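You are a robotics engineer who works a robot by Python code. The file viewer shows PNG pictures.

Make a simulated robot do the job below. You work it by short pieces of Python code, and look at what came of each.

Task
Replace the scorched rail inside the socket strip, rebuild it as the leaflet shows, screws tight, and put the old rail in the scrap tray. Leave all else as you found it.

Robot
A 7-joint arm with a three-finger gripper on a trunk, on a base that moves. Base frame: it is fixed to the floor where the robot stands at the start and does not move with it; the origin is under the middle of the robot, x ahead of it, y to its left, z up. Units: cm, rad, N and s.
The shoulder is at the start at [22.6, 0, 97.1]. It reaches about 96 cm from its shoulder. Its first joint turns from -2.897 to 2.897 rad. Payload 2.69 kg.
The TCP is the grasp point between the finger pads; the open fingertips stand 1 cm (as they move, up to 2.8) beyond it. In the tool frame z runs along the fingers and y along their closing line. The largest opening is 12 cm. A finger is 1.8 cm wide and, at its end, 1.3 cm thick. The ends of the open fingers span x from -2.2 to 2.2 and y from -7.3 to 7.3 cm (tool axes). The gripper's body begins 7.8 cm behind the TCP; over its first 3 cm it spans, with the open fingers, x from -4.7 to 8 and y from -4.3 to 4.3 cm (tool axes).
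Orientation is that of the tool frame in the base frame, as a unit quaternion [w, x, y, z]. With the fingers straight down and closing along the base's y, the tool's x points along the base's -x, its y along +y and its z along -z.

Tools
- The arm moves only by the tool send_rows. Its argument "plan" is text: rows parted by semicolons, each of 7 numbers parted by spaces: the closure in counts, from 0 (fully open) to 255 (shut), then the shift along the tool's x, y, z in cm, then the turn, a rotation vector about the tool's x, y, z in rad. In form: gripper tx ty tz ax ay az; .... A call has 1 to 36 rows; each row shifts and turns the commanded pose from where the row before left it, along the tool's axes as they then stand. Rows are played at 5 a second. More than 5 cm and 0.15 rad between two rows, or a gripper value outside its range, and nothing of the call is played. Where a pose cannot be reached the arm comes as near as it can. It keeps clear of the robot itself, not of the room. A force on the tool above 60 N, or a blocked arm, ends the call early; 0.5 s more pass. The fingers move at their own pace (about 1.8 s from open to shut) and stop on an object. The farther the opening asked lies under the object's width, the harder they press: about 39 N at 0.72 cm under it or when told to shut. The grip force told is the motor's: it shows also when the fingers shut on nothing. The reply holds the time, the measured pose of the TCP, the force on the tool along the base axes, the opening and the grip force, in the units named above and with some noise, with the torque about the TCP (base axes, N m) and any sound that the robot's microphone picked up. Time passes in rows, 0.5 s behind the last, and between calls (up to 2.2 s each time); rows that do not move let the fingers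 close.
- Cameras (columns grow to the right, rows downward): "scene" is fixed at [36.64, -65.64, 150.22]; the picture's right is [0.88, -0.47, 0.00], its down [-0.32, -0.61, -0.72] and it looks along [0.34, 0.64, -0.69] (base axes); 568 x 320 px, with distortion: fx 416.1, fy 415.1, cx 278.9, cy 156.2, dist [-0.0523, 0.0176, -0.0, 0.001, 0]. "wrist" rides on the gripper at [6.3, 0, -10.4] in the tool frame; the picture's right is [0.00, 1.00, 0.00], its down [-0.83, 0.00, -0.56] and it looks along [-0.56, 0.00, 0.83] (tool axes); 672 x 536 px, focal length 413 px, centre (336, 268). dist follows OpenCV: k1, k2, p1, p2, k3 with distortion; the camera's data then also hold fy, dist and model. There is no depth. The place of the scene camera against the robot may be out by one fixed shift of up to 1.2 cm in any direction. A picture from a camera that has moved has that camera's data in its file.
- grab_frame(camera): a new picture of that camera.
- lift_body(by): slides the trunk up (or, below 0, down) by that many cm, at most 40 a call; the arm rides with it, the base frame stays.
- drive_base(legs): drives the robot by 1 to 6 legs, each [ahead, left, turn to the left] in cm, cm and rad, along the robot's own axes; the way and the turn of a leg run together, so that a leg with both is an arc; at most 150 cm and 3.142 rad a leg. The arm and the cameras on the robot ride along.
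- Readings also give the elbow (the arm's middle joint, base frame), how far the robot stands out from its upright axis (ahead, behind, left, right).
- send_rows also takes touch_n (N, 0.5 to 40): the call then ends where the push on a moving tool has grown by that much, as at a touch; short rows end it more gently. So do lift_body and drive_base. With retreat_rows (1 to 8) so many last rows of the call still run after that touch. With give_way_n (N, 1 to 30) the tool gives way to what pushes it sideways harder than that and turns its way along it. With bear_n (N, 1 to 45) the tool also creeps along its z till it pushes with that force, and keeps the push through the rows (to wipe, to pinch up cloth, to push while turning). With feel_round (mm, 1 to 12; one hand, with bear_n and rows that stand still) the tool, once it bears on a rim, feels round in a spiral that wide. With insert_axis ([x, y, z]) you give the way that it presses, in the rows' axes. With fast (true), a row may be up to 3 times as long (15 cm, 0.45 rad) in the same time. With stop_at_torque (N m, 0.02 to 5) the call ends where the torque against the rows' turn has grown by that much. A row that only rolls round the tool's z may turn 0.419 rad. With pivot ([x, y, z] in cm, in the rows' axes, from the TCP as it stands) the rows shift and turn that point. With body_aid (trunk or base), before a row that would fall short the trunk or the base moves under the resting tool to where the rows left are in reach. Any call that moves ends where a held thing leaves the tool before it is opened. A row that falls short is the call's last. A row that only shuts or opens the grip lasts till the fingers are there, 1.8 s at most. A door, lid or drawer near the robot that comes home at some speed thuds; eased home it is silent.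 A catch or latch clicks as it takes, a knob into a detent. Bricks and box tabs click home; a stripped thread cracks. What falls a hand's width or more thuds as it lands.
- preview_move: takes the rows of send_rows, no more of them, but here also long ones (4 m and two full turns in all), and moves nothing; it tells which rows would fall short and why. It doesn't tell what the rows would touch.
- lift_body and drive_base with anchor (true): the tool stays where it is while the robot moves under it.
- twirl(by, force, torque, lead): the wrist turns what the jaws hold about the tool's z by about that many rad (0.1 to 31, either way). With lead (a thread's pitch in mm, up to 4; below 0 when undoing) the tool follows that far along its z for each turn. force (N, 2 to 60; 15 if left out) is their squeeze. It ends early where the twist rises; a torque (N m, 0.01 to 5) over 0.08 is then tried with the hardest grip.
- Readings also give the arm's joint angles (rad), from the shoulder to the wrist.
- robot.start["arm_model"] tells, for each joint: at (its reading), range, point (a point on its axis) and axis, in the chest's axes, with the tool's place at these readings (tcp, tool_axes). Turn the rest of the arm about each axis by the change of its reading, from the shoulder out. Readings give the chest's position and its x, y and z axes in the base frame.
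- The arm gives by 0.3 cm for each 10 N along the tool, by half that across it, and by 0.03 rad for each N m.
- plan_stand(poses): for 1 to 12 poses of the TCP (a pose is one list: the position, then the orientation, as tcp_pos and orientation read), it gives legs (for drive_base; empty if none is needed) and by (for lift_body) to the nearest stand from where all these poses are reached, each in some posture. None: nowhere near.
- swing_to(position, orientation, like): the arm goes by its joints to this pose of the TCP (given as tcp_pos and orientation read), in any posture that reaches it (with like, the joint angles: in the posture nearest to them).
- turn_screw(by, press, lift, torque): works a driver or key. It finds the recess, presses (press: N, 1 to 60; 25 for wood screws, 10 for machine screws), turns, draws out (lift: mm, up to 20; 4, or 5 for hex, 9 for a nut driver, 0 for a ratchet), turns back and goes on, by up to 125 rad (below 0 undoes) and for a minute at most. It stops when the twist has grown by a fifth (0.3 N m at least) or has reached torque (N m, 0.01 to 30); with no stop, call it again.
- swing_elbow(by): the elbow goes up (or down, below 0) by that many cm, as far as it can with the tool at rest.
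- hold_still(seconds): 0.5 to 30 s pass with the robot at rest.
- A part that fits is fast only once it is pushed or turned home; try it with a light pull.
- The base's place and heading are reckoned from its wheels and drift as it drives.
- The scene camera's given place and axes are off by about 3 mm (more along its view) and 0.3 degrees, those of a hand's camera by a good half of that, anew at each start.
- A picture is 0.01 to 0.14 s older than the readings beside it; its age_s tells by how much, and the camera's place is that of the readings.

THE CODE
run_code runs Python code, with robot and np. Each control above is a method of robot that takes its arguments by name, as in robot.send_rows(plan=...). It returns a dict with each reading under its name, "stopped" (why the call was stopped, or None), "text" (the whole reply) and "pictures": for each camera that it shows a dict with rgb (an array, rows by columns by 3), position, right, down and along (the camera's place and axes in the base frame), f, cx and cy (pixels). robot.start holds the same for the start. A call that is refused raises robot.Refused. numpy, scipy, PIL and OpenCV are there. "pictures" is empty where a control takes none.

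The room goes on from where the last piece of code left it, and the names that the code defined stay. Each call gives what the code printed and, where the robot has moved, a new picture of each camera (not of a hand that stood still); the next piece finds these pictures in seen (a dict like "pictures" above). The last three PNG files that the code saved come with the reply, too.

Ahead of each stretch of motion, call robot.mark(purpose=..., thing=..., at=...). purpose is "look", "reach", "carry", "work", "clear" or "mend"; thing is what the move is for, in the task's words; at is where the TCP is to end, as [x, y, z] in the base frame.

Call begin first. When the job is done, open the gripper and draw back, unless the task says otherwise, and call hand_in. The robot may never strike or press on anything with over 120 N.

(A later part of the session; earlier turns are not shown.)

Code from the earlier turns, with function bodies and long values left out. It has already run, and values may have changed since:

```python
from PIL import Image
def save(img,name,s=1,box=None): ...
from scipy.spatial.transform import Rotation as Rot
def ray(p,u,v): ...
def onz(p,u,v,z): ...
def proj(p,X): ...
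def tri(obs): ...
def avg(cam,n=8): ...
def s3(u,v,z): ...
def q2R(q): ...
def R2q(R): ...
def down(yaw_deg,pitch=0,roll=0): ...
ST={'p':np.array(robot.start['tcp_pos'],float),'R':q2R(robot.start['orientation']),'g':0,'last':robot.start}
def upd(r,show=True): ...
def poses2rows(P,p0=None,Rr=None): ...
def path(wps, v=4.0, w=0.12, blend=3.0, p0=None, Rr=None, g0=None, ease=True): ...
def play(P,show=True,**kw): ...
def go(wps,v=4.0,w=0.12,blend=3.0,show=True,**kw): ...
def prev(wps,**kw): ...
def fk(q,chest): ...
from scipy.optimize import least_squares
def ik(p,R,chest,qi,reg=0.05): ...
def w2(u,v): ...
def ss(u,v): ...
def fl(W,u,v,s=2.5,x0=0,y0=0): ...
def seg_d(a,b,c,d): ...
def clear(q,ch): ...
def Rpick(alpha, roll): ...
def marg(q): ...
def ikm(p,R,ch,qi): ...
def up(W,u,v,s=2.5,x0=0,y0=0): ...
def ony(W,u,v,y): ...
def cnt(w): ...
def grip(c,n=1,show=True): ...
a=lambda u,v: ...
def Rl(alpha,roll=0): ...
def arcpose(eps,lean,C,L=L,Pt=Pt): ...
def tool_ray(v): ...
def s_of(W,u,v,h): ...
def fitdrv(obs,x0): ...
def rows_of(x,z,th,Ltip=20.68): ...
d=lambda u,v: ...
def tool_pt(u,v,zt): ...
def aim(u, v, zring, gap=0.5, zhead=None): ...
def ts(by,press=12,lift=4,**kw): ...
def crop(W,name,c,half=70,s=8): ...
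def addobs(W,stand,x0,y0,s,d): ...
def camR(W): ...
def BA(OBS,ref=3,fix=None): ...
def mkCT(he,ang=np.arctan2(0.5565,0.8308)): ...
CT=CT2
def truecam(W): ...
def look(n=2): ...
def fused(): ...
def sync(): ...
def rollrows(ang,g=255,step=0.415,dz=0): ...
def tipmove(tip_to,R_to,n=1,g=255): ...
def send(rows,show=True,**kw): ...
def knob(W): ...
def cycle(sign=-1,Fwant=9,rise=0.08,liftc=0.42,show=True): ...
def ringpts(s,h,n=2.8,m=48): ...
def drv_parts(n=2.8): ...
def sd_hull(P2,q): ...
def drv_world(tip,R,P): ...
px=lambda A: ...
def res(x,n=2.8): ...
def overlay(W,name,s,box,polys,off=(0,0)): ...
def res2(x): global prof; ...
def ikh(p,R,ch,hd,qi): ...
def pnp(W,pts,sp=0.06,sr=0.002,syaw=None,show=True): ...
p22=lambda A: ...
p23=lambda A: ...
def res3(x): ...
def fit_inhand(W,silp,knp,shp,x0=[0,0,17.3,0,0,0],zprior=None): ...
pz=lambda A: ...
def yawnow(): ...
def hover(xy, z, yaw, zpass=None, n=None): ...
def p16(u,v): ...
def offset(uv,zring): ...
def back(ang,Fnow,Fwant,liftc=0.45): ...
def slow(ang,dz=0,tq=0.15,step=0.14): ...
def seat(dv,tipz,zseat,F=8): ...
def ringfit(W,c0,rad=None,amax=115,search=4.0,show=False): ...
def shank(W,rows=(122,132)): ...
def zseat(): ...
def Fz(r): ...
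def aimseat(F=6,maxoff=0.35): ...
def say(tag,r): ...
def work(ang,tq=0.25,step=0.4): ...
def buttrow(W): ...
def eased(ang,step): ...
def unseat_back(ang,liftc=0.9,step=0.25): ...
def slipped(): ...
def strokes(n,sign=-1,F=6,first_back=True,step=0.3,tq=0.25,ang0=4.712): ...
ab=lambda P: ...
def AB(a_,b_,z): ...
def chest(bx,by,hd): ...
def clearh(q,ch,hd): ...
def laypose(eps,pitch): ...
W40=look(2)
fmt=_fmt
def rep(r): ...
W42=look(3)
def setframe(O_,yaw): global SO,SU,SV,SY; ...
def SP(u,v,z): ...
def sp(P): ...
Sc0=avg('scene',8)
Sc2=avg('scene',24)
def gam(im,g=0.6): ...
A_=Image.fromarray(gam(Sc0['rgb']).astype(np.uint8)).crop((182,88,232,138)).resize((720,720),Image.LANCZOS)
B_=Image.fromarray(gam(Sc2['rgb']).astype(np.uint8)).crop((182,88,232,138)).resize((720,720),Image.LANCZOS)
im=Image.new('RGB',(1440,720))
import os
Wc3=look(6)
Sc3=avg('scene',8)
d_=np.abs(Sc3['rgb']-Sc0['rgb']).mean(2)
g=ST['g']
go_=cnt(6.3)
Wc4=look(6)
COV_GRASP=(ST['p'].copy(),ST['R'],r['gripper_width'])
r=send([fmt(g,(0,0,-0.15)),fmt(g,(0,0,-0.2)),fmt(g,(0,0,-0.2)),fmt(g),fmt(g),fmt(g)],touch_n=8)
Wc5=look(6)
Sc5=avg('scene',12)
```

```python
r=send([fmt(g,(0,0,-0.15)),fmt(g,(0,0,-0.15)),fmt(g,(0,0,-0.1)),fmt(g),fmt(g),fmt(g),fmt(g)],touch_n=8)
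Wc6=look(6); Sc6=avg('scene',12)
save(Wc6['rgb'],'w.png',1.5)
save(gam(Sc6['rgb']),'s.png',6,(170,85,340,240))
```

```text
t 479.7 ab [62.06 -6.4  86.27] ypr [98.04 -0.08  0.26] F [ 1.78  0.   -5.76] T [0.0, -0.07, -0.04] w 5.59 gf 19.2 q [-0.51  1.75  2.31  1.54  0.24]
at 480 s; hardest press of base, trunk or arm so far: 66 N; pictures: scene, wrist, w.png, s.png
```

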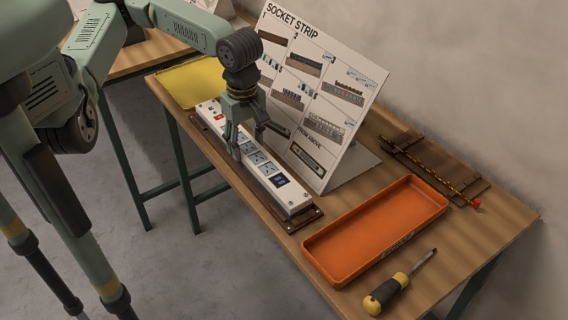

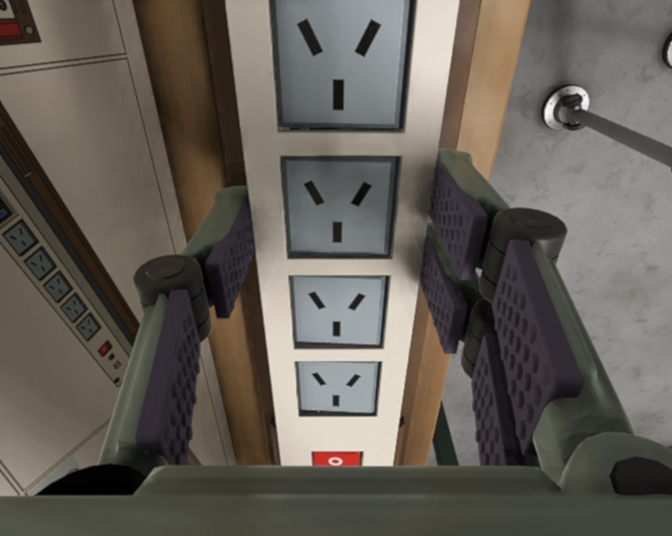

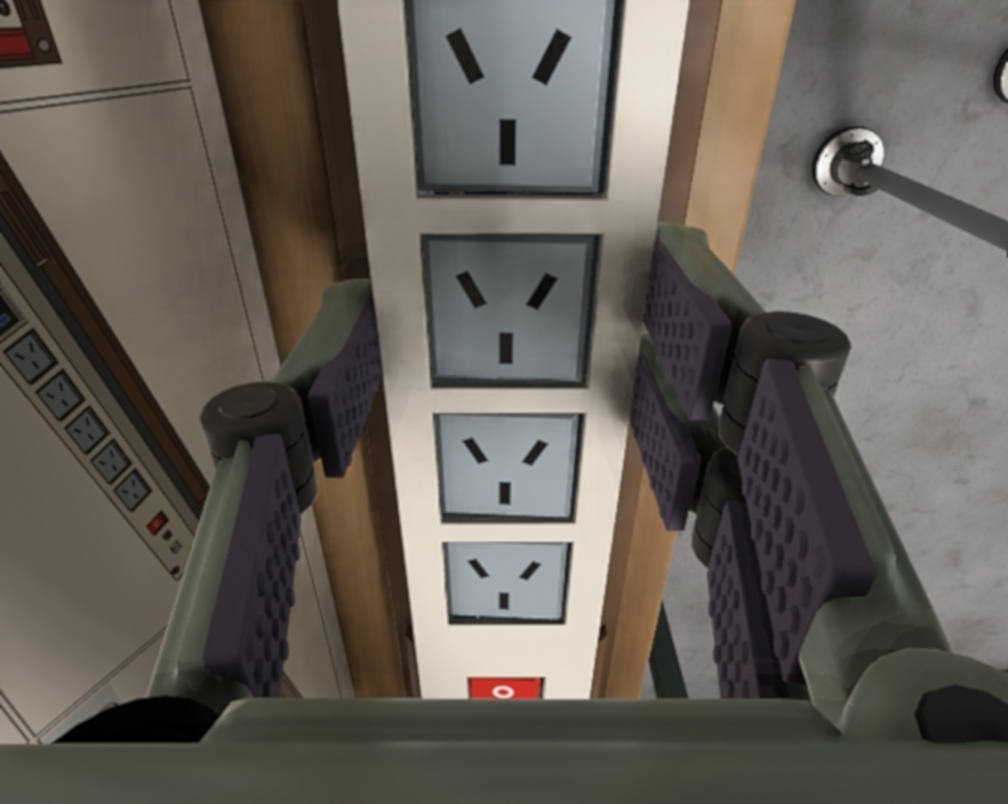

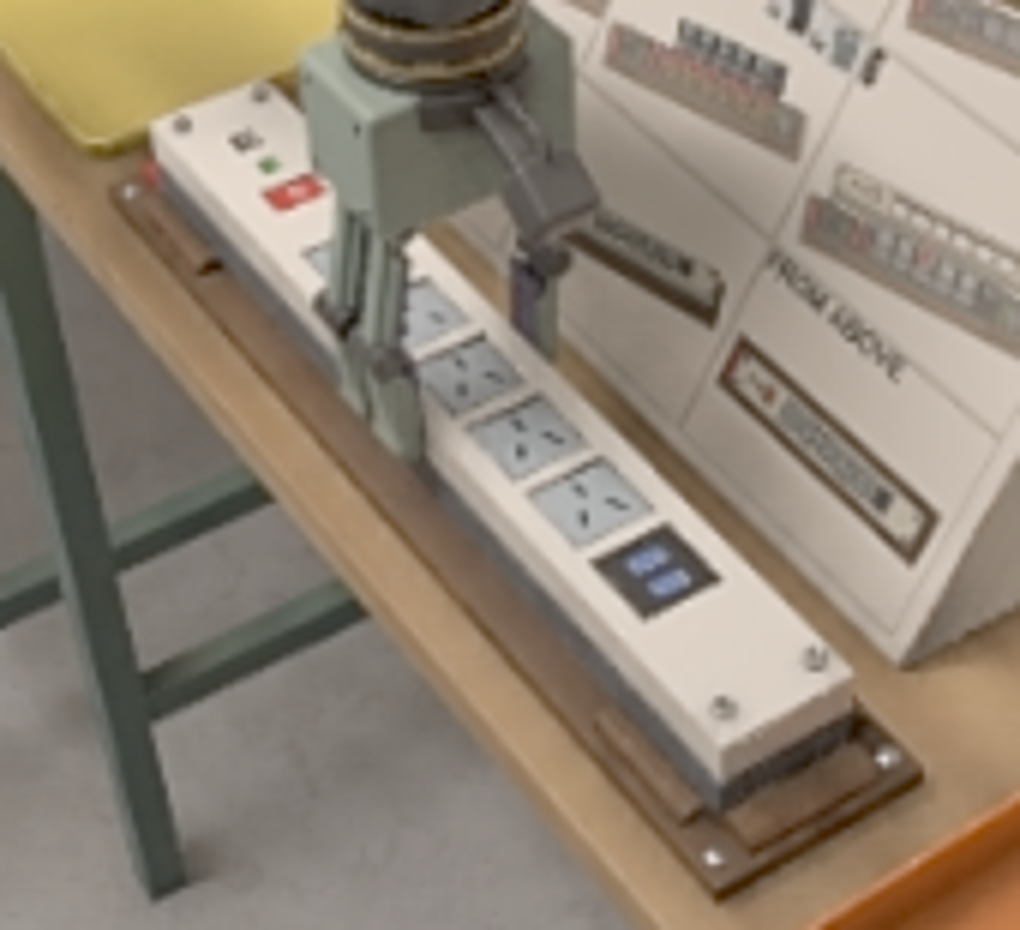

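```python
from scipy import ndimage as ndi
def slots(W):
    g=W['rgb'].mean(2); bg=ndi.median_filter(g,size=25)
    d=np.clip((bg-g)/bg,0,1); m=d>0.35
    m[:, :290]=0; m[:,395:]=0; m[425:]=0
    lab,n=ndi.label(m); out=[]
    for i in range(1,n+1):
        mm=lab==i; ys,xs=np.nonzero(mm)
        if 35<len(ys)<700 and np.ptp(xs)<32 and np.ptp(xs)>4 and np.ptp(ys)<45 and np.ptp(ys)>6:
            mm=ndi.binary_dilation(mm,iterations=2); w=np.clip(d,0,0.55)*mm; w[w<0.08]=0
            c=ndi.center_of_mass(w); out.append((c[1],c[0]))
    return np.array(out)
s4,s5,s6=slots(Wc4),slots(Wc5),slots(Wc6)
print(len(s4),len(s5),len(s6)); 
zt=85.54-84.32
X4=np.array([tool_pt(u,v,zt) for u,v in s4])
print(X4)
for s_ in (s5,s6):
    idx=[np.argmin(np.linalg.norm(s_-(q+[0,-5]),axis=1)) for q in s4]
    obs=s_[idx]; ok=np.linalg.norm(obs-s4,axis=1)<12
    def f(x): return (proj(CT,Rot.from_rotvec(x[3:]).apply(X4[ok]-[0,0,zt])+[0,0,zt]+x[:3])-obs[ok]).ravel()
    s=least_squares(f,np.zeros(6)); J=s.jac; cov=np.linalg.inv(J.T@J)*np.mean(s.fun**2)
    print(ok.sum(),np.round(s.x[:3],3),np.round(np.degrees(s.x[3:]),2),'rms',np.sqrt(np.mean(s.fun**2)),np.sqrt(np.diag(cov))*[1,1,1,57,57,57])
ims=[Image.fromarray(gam(S_['rgb']).astype(np.uint8)).crop((275,185,320,230)).resize((480,480),Image.LANCZOS) for S_ in (Sc0,Sc5,Sc6)]
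ims2=[Image.fromarray(gam(S_['rgb']).astype(np.uint8)).crop((185,90,230,135)).resize((480,480),Image.LANCZOS) for S_ in (Sc0,Sc5,Sc6)]
im=Image.new('RGB',(1440,960))
for i in range(3): im.paste(ims[i],(480*i,0)); im.paste(ims2[i],(480*i,480))
im.save('a.png')
save(W42['rgb'],'b.png',2); save(W40['rgb'],'c.png',2)
```

```text
12 12 12
[[ 5.44 -0.63  1.22]
 [ 5.44  0.85  1.22]
 [ 4.07  0.1   1.22]
 [ 1.15 -0.66  1.22]
 [ 1.15  0.83  1.22]
 [-0.23  0.08  1.22]
 [-3.15 -0.68  1.22]
 [-3.15  0.8   1.22]
 [-4.52  0.06  1.22]
 [-7.45 -0.71  1.22]
 [-7.44  0.78  1.22]
 [-8.82  0.03  1.22]]
12 [-0.01 -0.01  0.4 ] [-0.33 -0.01  0.  ] rms 0.037529815868725704 [0.   0.   0.   0.07 0.01 0.  ]
12 [-0.01 -0.07  0.48] [-3.34 -0.09 -0.02] rms 0.03907513675165231 [0.   0.   0.   0.08 0.02 0.  ]
at 480 s; hardest press of base, trunk or arm so far: 66 N; pictures: a.png, b.png, c.png
```

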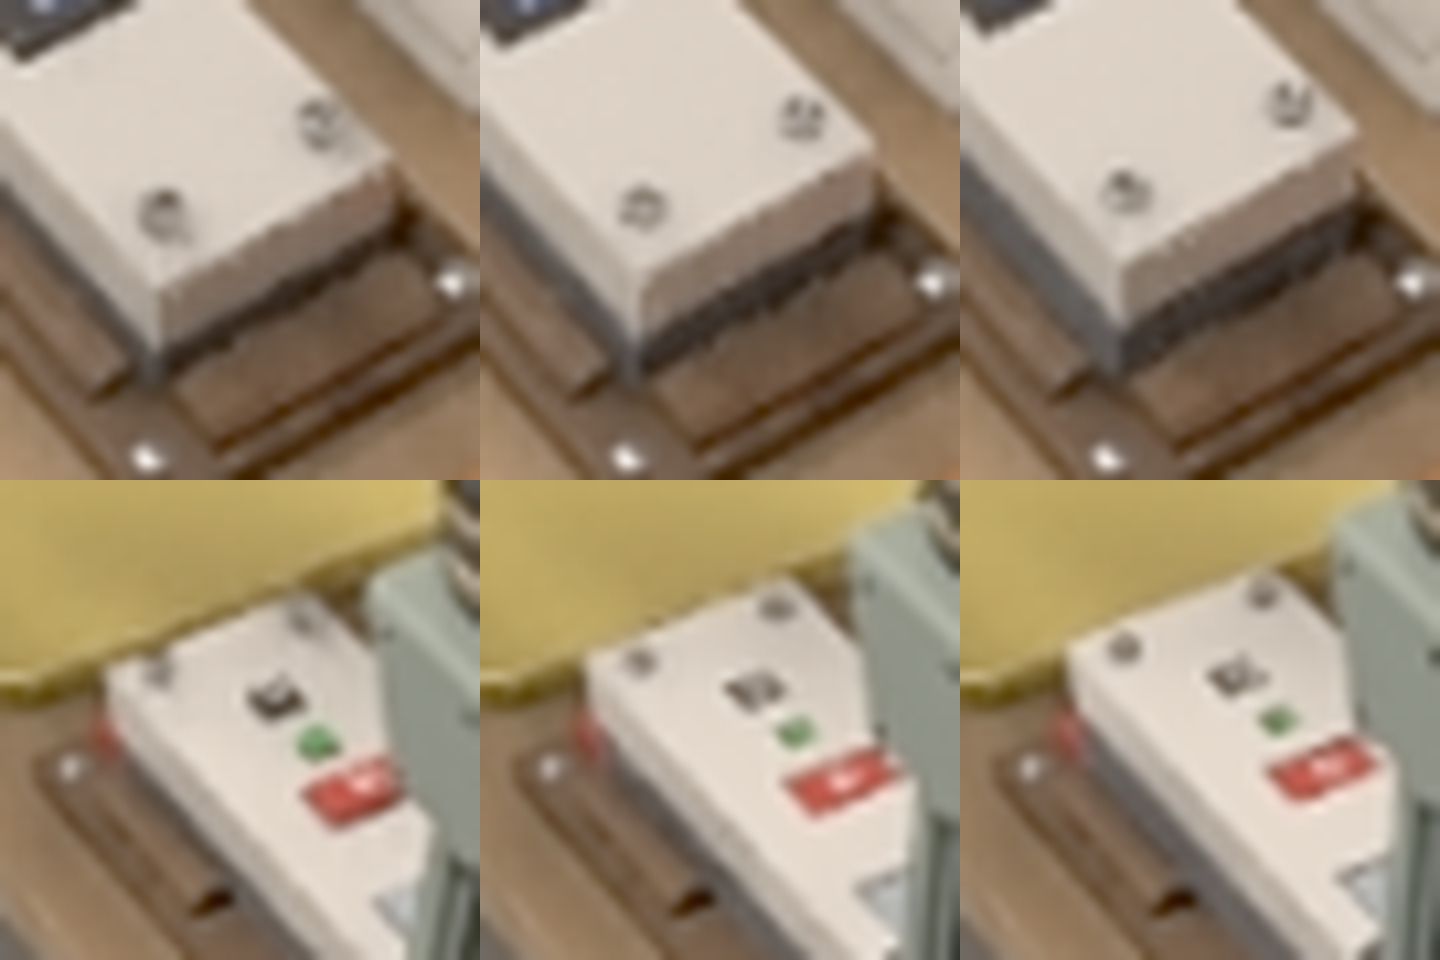

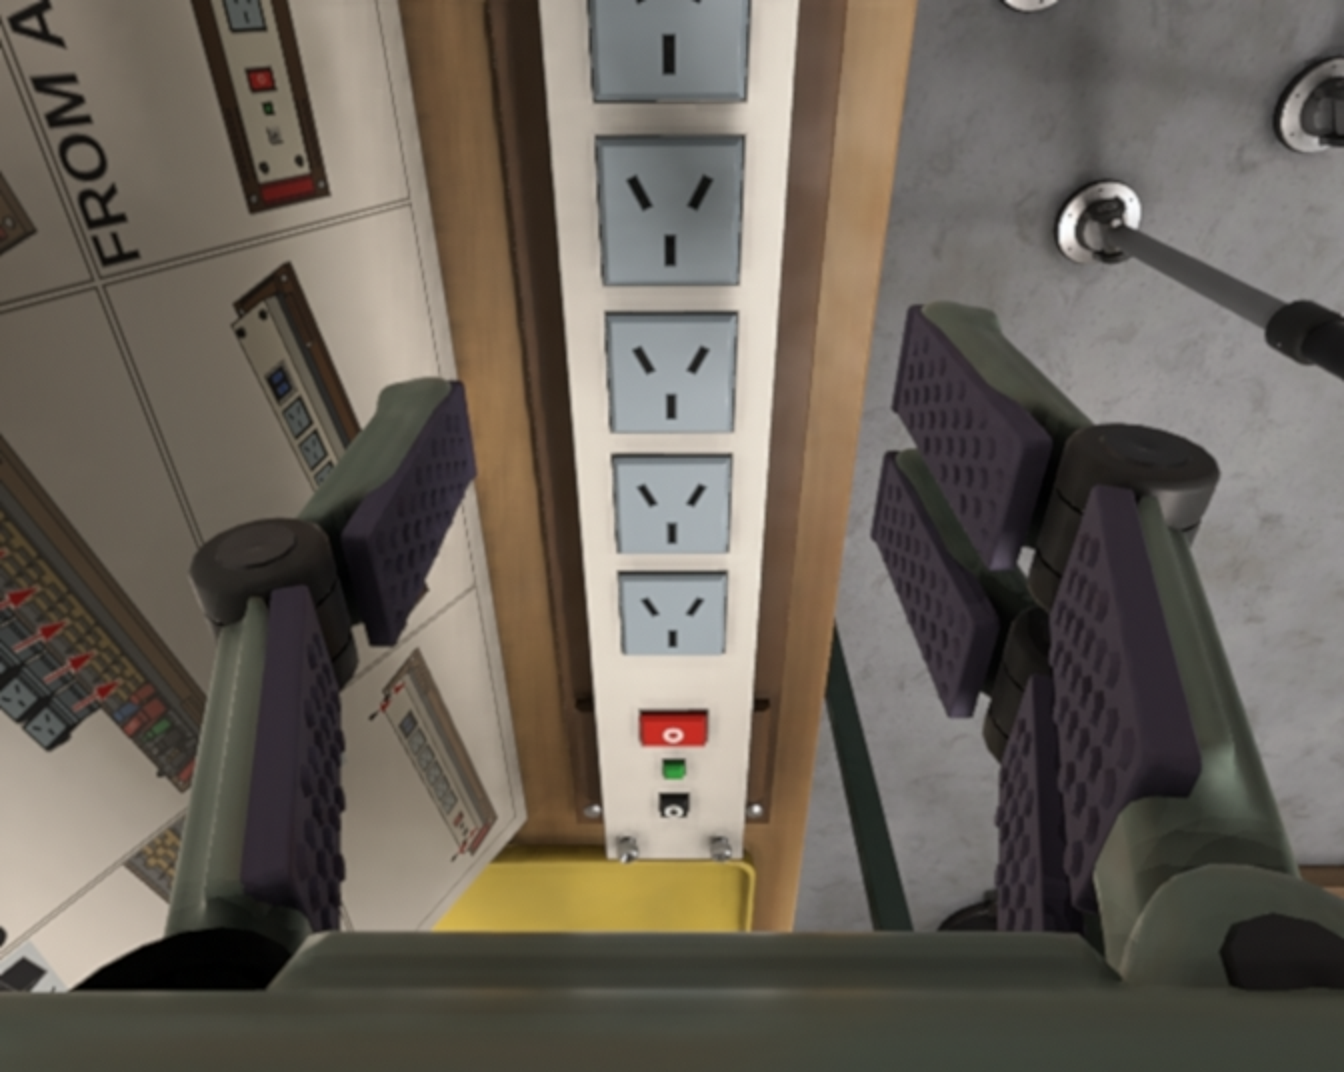

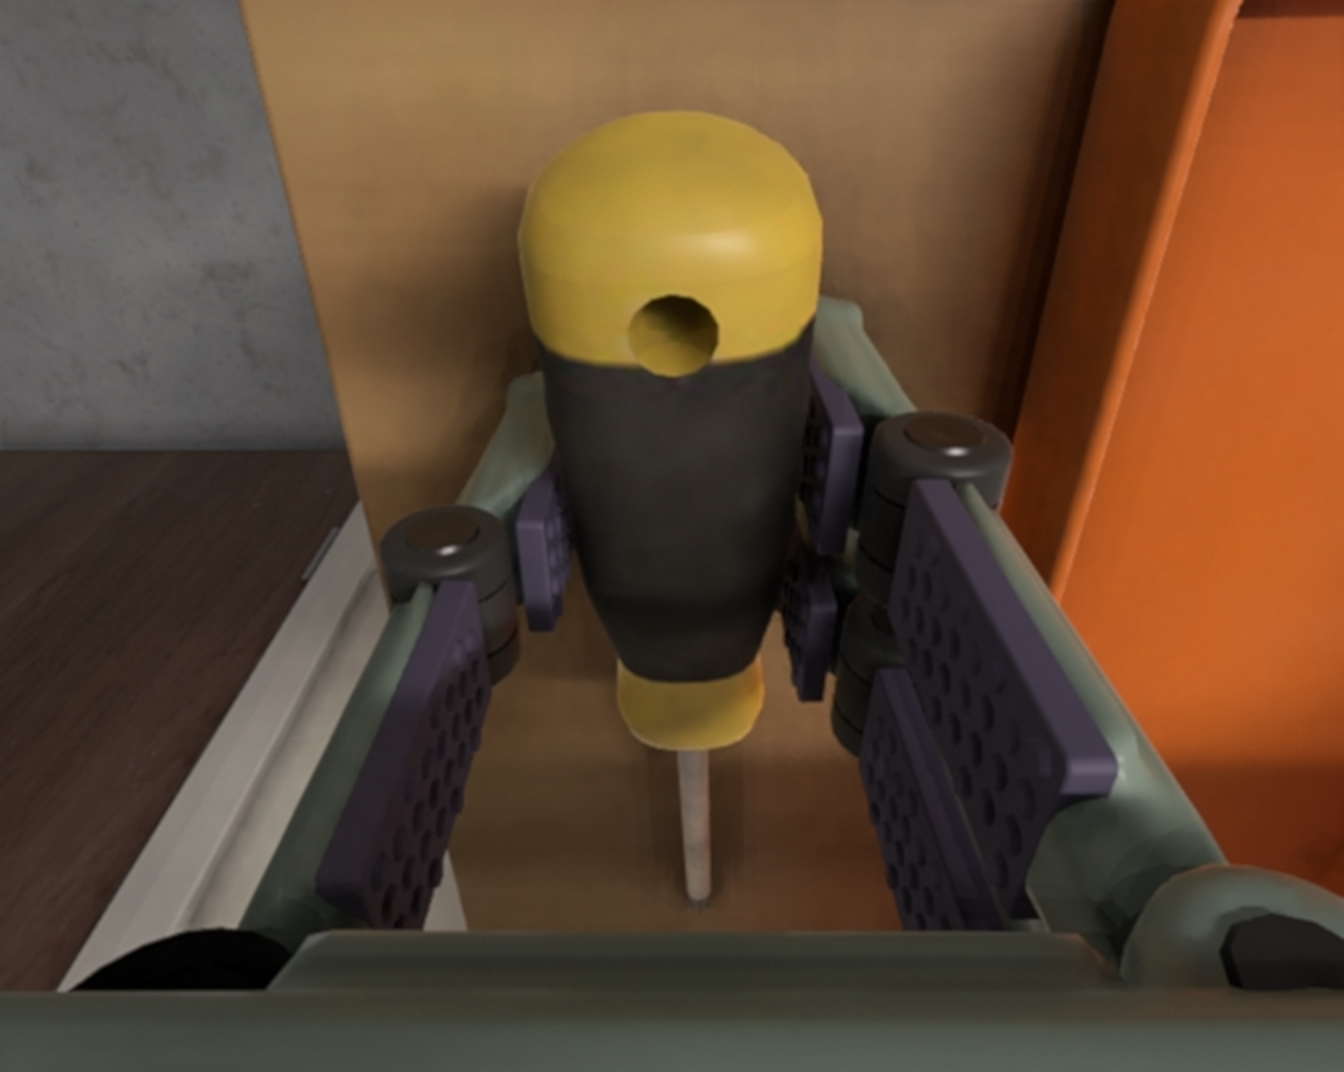

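```python
robot.mark(purpose='mend',thing='cover',at=list(map(float,COV_GRASP[0])))
r=send([fmt(g,(0,0,0.2)),fmt(g,(0,0,0.25)),fmt(g,(0,0,0.25)),fmt(g,(0,0,0.25)),fmt(g),fmt(g)],touch_n=12)
Wc7=look(4); s7=slots(Wc7)
def relfit(s_):
    idx=[np.argmin(np.linalg.norm(s_-(q+[0,-3]),axis=1)) for q in s4]
    obs=s_[idx]; ok=np.linalg.norm(obs-s4,axis=1)<12
    def f(x): return (proj(CT,Rot.from_rotvec(x[3:]).apply(X4[ok]-[0,0,zt])+[0,0,zt]+x[:3])-obs[ok]).ravel()
    s=least_squares(f,np.zeros(6)); print(ok.sum(),np.round(s.x[:3],3),np.round(np.degrees(s.x[3:]),2),'rms',np.sqrt(np.mean(s.fun**2))); return s.x
relfit(s7)
# pad corners of the finger pair
def ony(u,v,y):
    o,d=ray(CT,u,v); return o+d*(y-o[1])/d[1]
for uv in [(912,307),(893,408),(886,455),(872,540)]: print(ony(uv[0]/2,uv[1]/2,3.55))
for uv in [(463,383),(476,474)]: print(ony(uv[0]/2,uv[1]/2,-3.31))
save(Wc7['rgb'],'w.png',3,(180,130,520,400))
```

```text
t 481.1 ab [62.05 -6.28 85.55] ypr [98.    0.01  0.44] F [-0.04 -0.19 -0.48] T [-0.06, -0.03, 0.03] w 5.59 gf 18.7 q [-0.51  1.74  2.31  1.53  0.24] 
12 [ 0.03 -0.    0.  ] [-0.   -0.05  0.08] rms 0.029979429221694325
[2.4  3.55 1.71]
[0.7  3.55 1.84]
[-0.14  3.55  1.8 ]
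[-1.85  3.55  1.81]
[ 1.17 -3.31  1.74]
[-0.44 -3.31  1.7 ]
at 481 s; hardest press of base, trunk or arm so far: 66 N; pictures: scene, wrist, w.png
```

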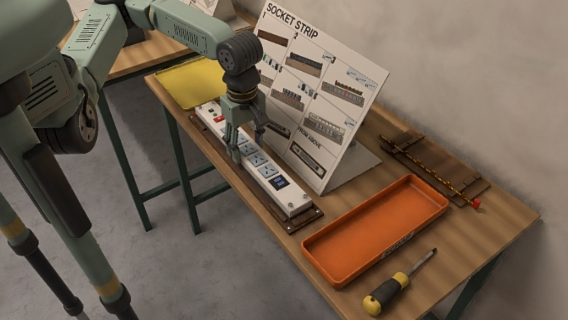

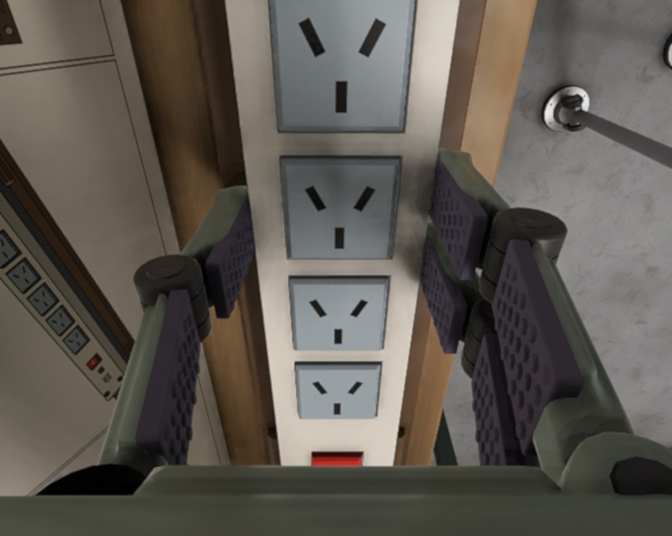

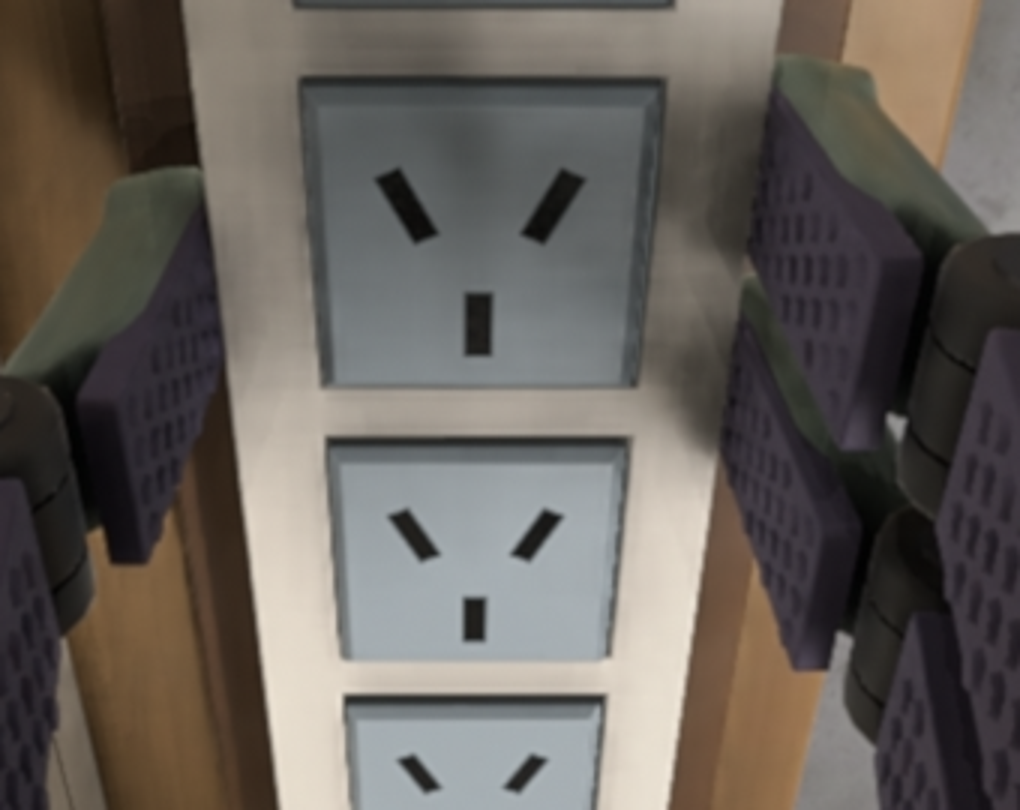

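```python
CH=np.array(ST['last']['chest position']); HD=0.605
GP=np.array([0.69,0.12,0.0])   # pinch point where the single finger faces one of the pair
RNp=SP(-1.85,-19.8,84.63)
Rg=down(30); pg=np.r_[RNp[:2],88.5]-Rg.apply(GP)
q=np.array(ST['last']['joint angles'])
for k in np.linspace(0,1,6):
    q,e=ikh(ST['p']+(pg-ST['p'])*k,down(98-68*k),CH,HD,q); print(np.round(q,2),e,np.round(clearh(q,CH,HD),1))
robot.mark(purpose='mend',thing='near right screw',at=list(map(float,pg)))
p0=ST['p'].copy()
send([fmt(cnt(6.4))],show=False); ST['g']=cnt(6.4)
r=go([(np.r_[p0[:2],89.0],None,cnt(6.4)),(np.r_[(p0+(pg-p0)*0.9)[:2],89.2],Rg,cnt(2.6)),(pg,Rg,cnt(2.6))],v=3.5,w=0.14,blend=1.5); sync(); rep(r)
Ws=look(6); save(Ws['rgb'],'w.png',4,(230,120,450,320))
print(proj(Ws,RNp))
```

```text
[-0.51  1.74  1.47  2.31  1.38  1.53  0.23] 0.0 [33.8 22.7 22.5]
[-0.39  1.74  1.46  2.28  1.37  1.54  0.37] 0.0 [30.3 23.  20.6]
[-0.27  1.74  1.45  2.24  1.36  1.56  0.52] 0.0 [27.1 23.2 18.1]
[-0.14  1.74  1.44  2.19  1.36  1.57  0.69] 0.0 [24.5 23.5 16.2]
[-0.02  1.74  1.44  2.13  1.36  1.59  0.87] 0.0 [22.9 22.9 15.2]
[0.1  1.74 1.44 2.05 1.36 1.61 1.06] 0.0 [22.3 22.3 15.2]
t 484.9 p [ 63.4  -18.01  88.42] ypr [29.66 -0.06  0.22] F [-0.1, -0.7, -0.6] T [0.0, -0.03, -0.03] w 2.57 gf 0.1 stop None
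   | joints allow a turn about the tool's z of: [1.92, -4.189]
   | hardest press of base, trunk or arm so far: 66 N
   | stops so far: 1
t 484.9 ab [ 60.64 -26.06  88.48] ypr [29.81 -0.    0.23] F [-0.1 -0.7 -0.6] T [0.0, -0.03, -0.03] w 2.57 gf 0.1 q [0.1  1.74 2.06 1.61 1.05] 
[340.04 187.08]
at 485 s; hardest press of base, trunk or arm so far: 66 N; pictures: scene, wrist, w.png
```

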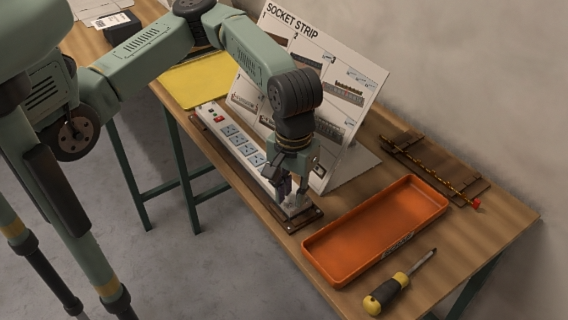

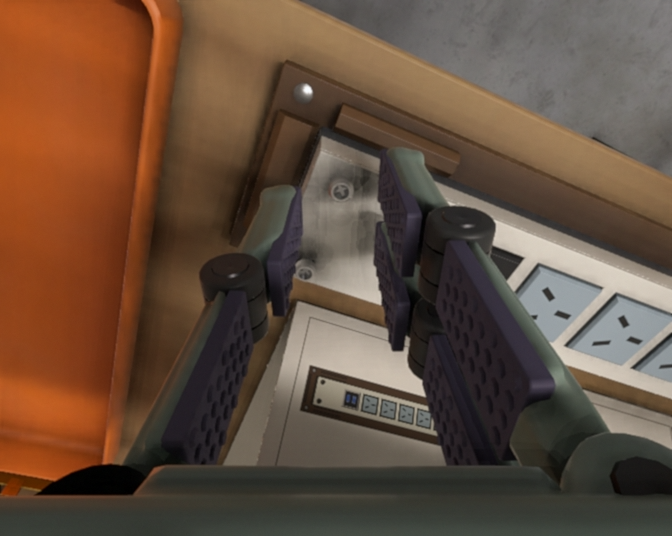

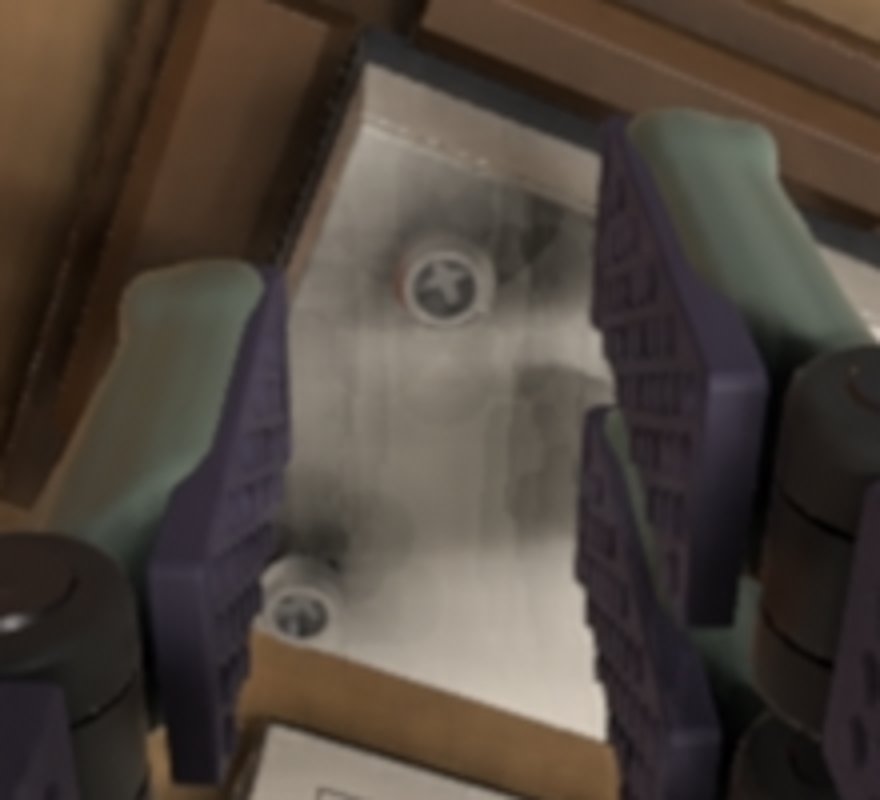

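```python
Ws=look(12)
im=Ws['rgb']; c_=np.clip((im-40)/(170-40),0,1)*255
save(c_,'a.png',14,(310,160,375,220))
for nm,uv in [('pair up tip +x',(610,122)),('pair up tip -x',(592,322)),('pair low +x',(588,410)),('pair low -x',(577,578))]:
    u,v=230+uv[0]/4-.5,120+uv[1]/4-.5; print(nm,tool_pt(u,v,2.7))
for nm,uv in [('single +x',(284,268)),('single -x',(290,462))]:
    u,v=230+uv[0]/4-.5,120+uv[1]/4-.5; print(nm,tool_pt(u,v,2.7))
print(tool_pt(340.5,191.25,ST['p'][2]-84.86), sp(onz(Ws,340.5,191.25,84.86)), sp(onz(Ws,230+299/4-.5,120+614/4-.5,84.86)))
```

```text
pair up tip +x [2.19 1.45 2.7 ]
pair up tip -x [0.45 1.41 2.7 ]
pair low +x [-0.4   1.42  2.7 ]
pair low -x [-2.18  1.41  2.7 ]
single +x [ 0.94 -1.22  2.7 ]
single -x [-0.93 -1.25  2.7 ]
[0.37 0.14 3.62] [ -1.79 -19.76  84.86] [  2.11 -19.77  84.86]
at 485 s; hardest press of base, trunk or arm so far: 66 N; pictures: a.png
```

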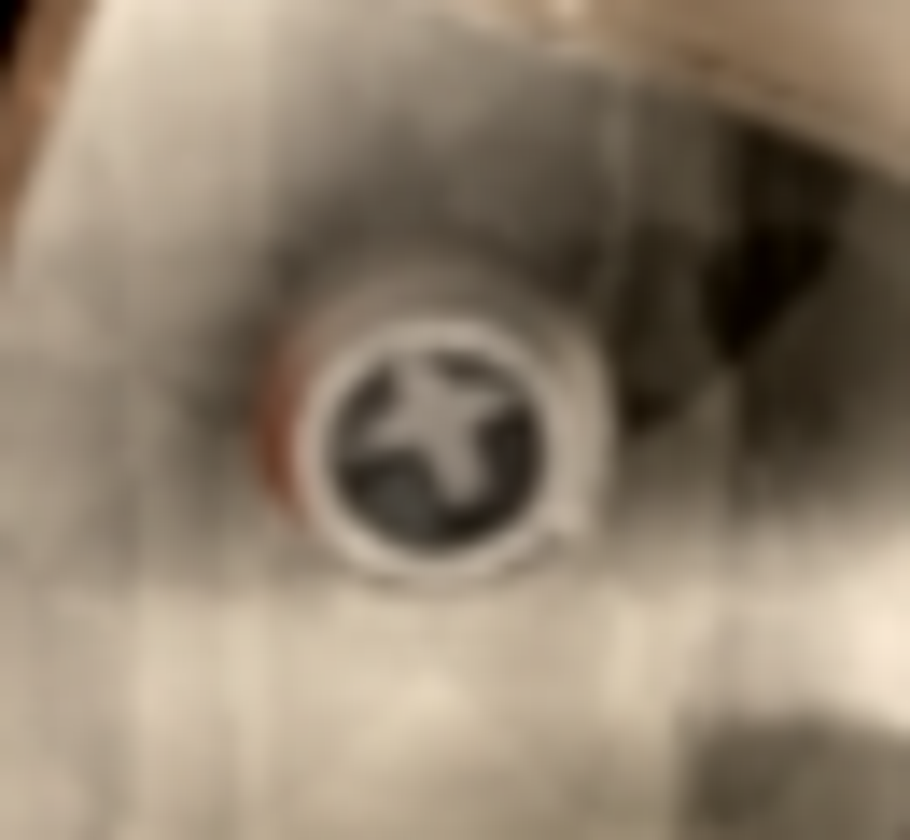

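```python
GP=np.array([0.67,0.10,0.0])
X=tool_pt(340.6,189.9,ST['p'][2]-84.63); print(X)
dv=X-GP; dz=ST['p'][2]-87.13; g=cnt(1.9); ST['g']=g
r=send([fmt(g,(dv[0],dv[1],0.4)),fmt(g,(0,0,(dz-0.4)*0.6)),fmt(g,(0,0,(dz-0.4)*0.4))],touch_n=4)
Ws=look(10)
c_=np.clip((Ws['rgb']-20)/(170-20),0,1)*255
save(c_,'a.png',8,(285,145,400,265))
print(proj(CT,np.array([GP[0],GP[1],ST['p'][2]-84.86])),proj(CT,np.array([GP[0],GP[1],ST['p'][2]-84.63])))
```

```text
[0.33 0.15 3.85]
t 485.9 ab [ 60.97 -25.91  87.08] ypr [29.8  -0.01  0.21] F [ 0.4 -0.3  2. ] T [-0.03, -0.01, 0.02] w 1.9 gf 0.0 q [0.1  1.73 2.07 1.59 1.06] 
[339.65 199.87] [339.6 197. ]
at 486 s; hardest press of base, trunk or arm so far: 66 N; pictures: scene, wrist, a.png
```

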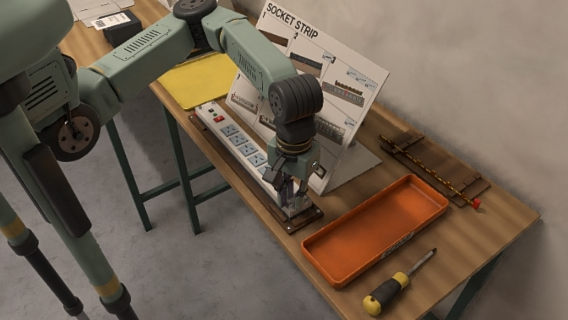

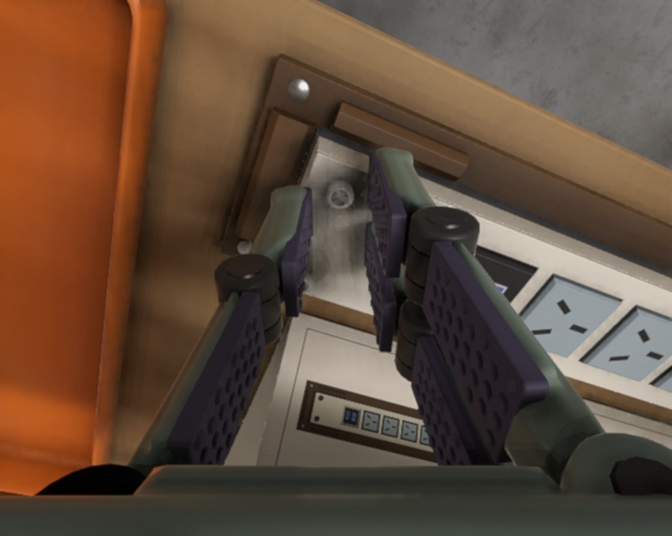

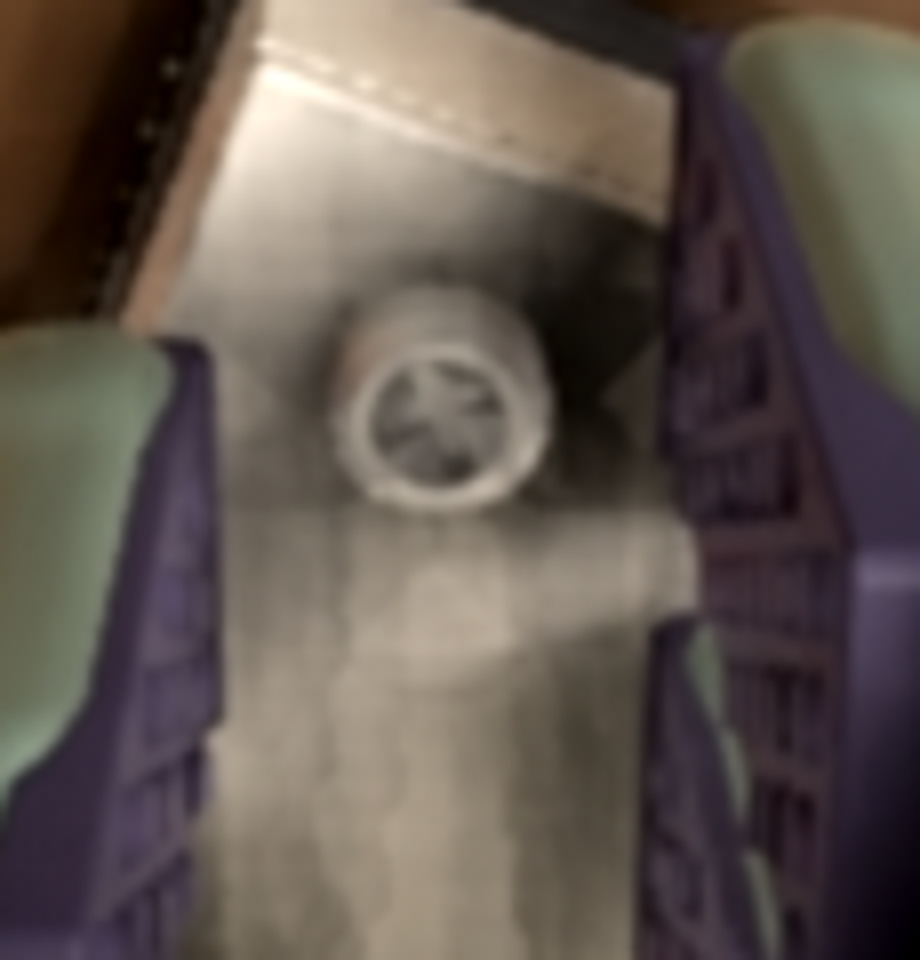

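```python
r=robot.hold_still(seconds=0.8); print(r['mean force'] if 'mean force' in r else r['text'])
g=cnt(0.55); ST['g']=g
robot.mark(purpose='mend',thing='near right screw',at=list(map(float,ST['p']+[0,0,0.4])))
r=send([fmt(cnt(1.9),(0.05,0,-0.08)),fmt(g),fmt(g),fmt(g),fmt(g)])
Ws1=look(8)
r=send([fmt(g,(0,0,-0.12)),fmt(g),fmt(g),fmt(g),fmt(g)])
Ws2=look(8)
def two(A,B,box,s,name,lo=20,hi=170):
    ims=[Image.fromarray((np.clip((X_['rgb']-lo)/(hi-lo),0,1)*255).astype(np.uint8)).crop(box) for X_ in (A,B)]
    ims=[i.resize((int(i.width*s),int(i.height*s)),Image.BICUBIC) for i in ims]
    im=Image.new('RGB',(ims[0].width*2,ims[0].height)); im.paste(ims[0],(0,0)); im.paste(ims[1],(ims[0].width,0)); im.save(name)
two(Ws1,Ws2,(285,130,400,265),6,'a.png')
```

```text
[-0.08, -0.05, 1.06]
t 488.2 ab [ 60.96 -25.87  87.15] ypr [29.85 -0.05  0.25] F [-0.31  0.01  0.06] T [-0.02, -0.01, -0.04] w 0.96 gf 26.7 q [0.1  1.73 2.07 1.59 1.06] 
t 489.3 ab [ 61.02 -25.96  87.34] ypr [29.8  -0.05  0.13] F [-0.17 -0.23 -1.68] T [0.01, 0.04, -0.02] w 0.96 gf 26.7 q [0.1  1.73 2.06 1.59 1.06]
at 489 s; hardest press of base, trunk or arm so far: 66 N; pictures: scene, wrist, a.png
```

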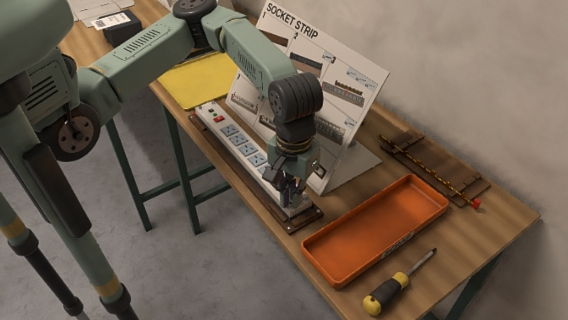

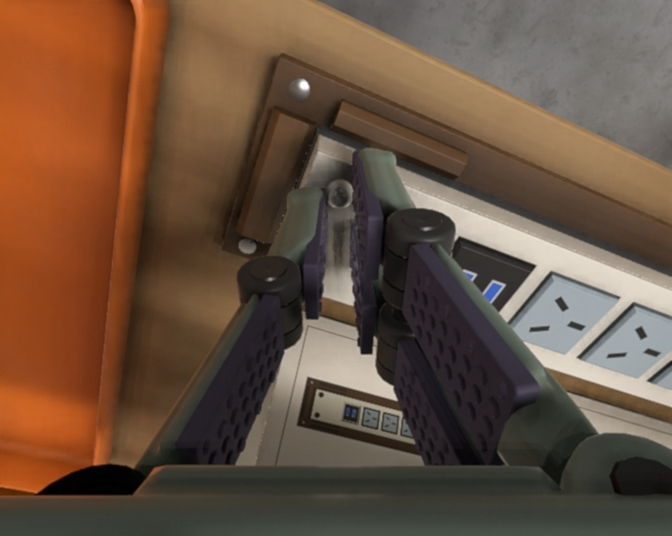

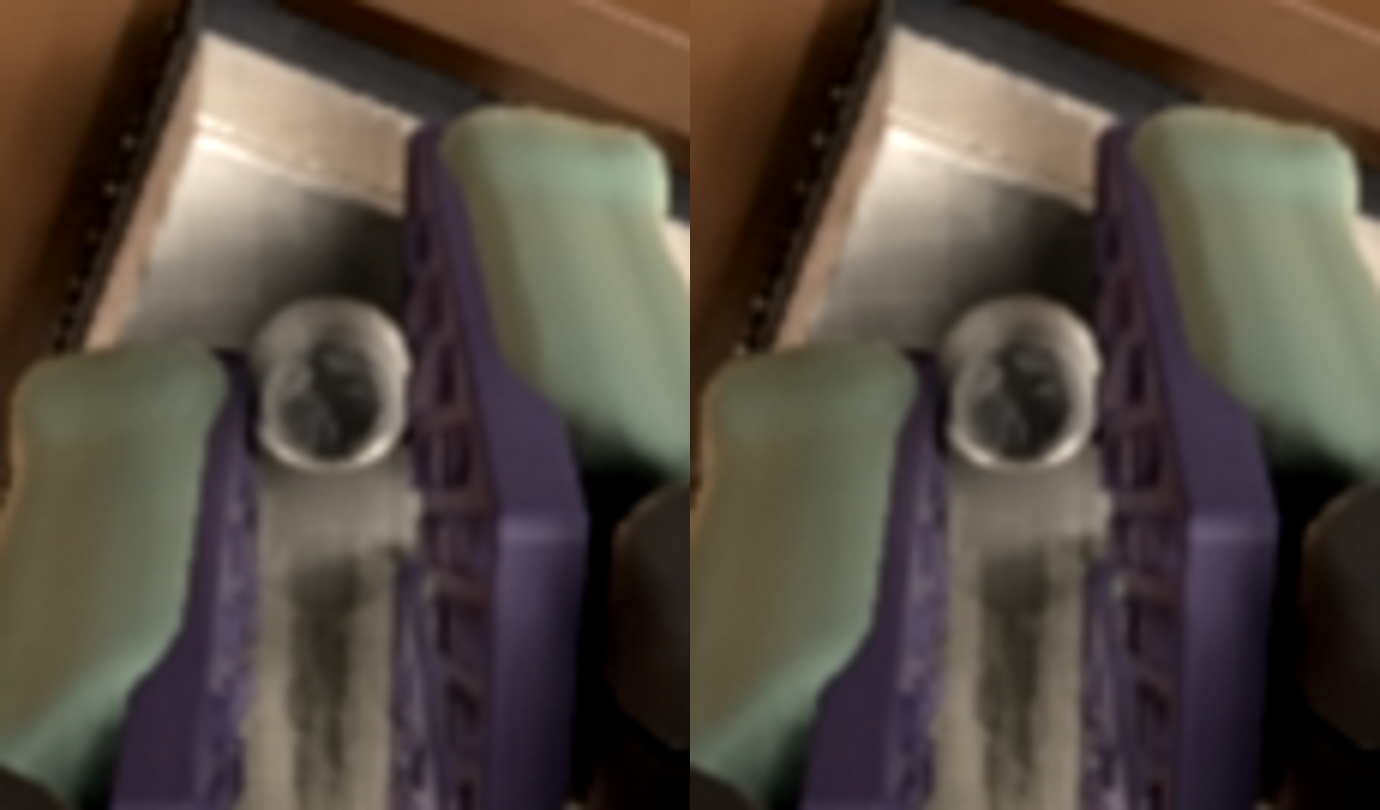

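```python
PV=tool_pt(338.7,196.2,87.2-84.88); print(PV)
def spin(ang,step=0.2,lead=0.08,tq=0.15):
    n=int(np.ceil(abs(ang)/step)); a_=ang/n
    return send([fmt(ST['g'],(0,0,a_*lead/(2*np.pi)),(0,0,a_))]*n+[fmt(ST['g'])]*3,pivot=list(map(float,PV)),stop_at_torque=tq)
r=spin(-1.4)
if not r['stopped'] and r['mean force'][2]<-0.8: r=spin(-1.4)
Ws3=look(8)
two(Ws2,Ws3,(285,130,400,265),6,'a.png')
```

```text
[0.76 0.07 2.32]
t 491.4 ab [ 60.17 -25.41  87.23] ypr [109.92   0.12   0.09] F [-0.2  -2.22 -0.14] T [-0.07, -0.02, 0.01] w 0.96 gf 27.3 q [ 0.07  1.84  2.1   1.48 -0.33]
at 491 s; hardest press of base, trunk or arm so far: 66 N; pictures: scene, wrist, a.png
```

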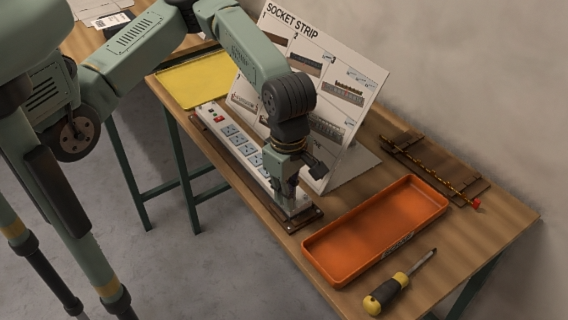

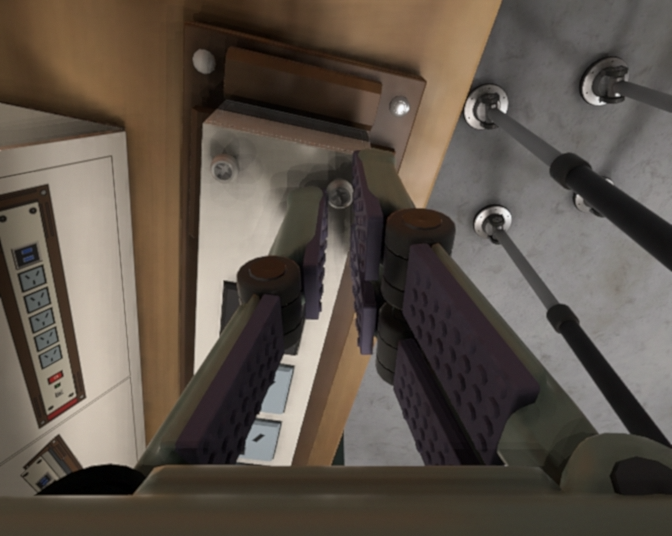

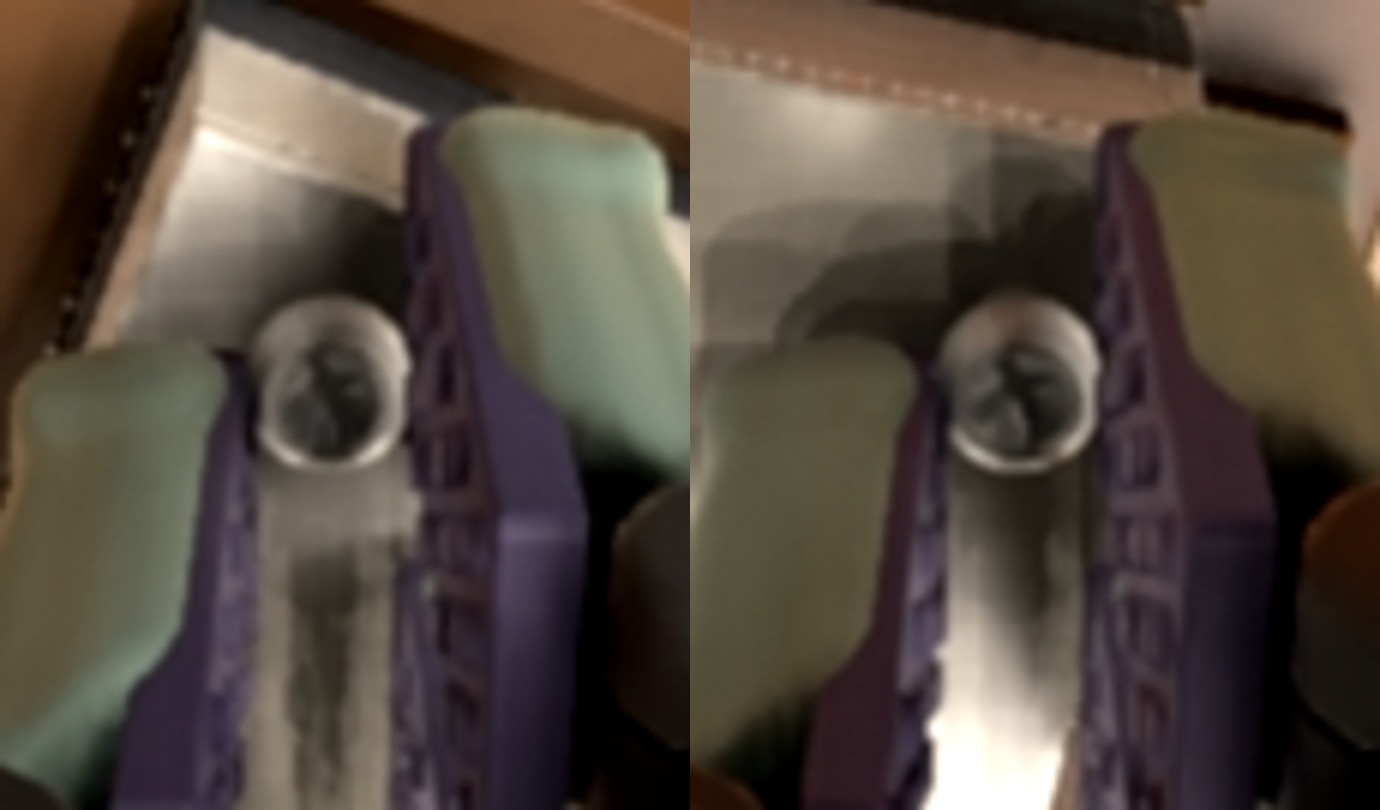

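```python
def tv(d): return ST['R'].inv().apply(d)
g=ST['g']
r=send([fmt(g,tv([0,-0.035,0.15])),fmt(g,(0,0,-0.15)),fmt(g),fmt(g),fmt(g),fmt(g)],touch_n=5)
Ws4=look(8)
two(Ws3,Ws4,(185,85,430,265),2.9,'a.png',10,200)
```

```text
t 492.8 ab [ 60.15 -25.4   87.57] ypr [109.94  -0.05   0.01] F [ 0.32 -0.08 -0.04] T [0.01, -0.01, 0.01] w 0.96 gf 26.9 q [ 0.07  1.85  2.1   1.48 -0.33]
at 493 s; hardest press of base, trunk or arm so far: 66 N; pictures: scene, wrist, a.png
```

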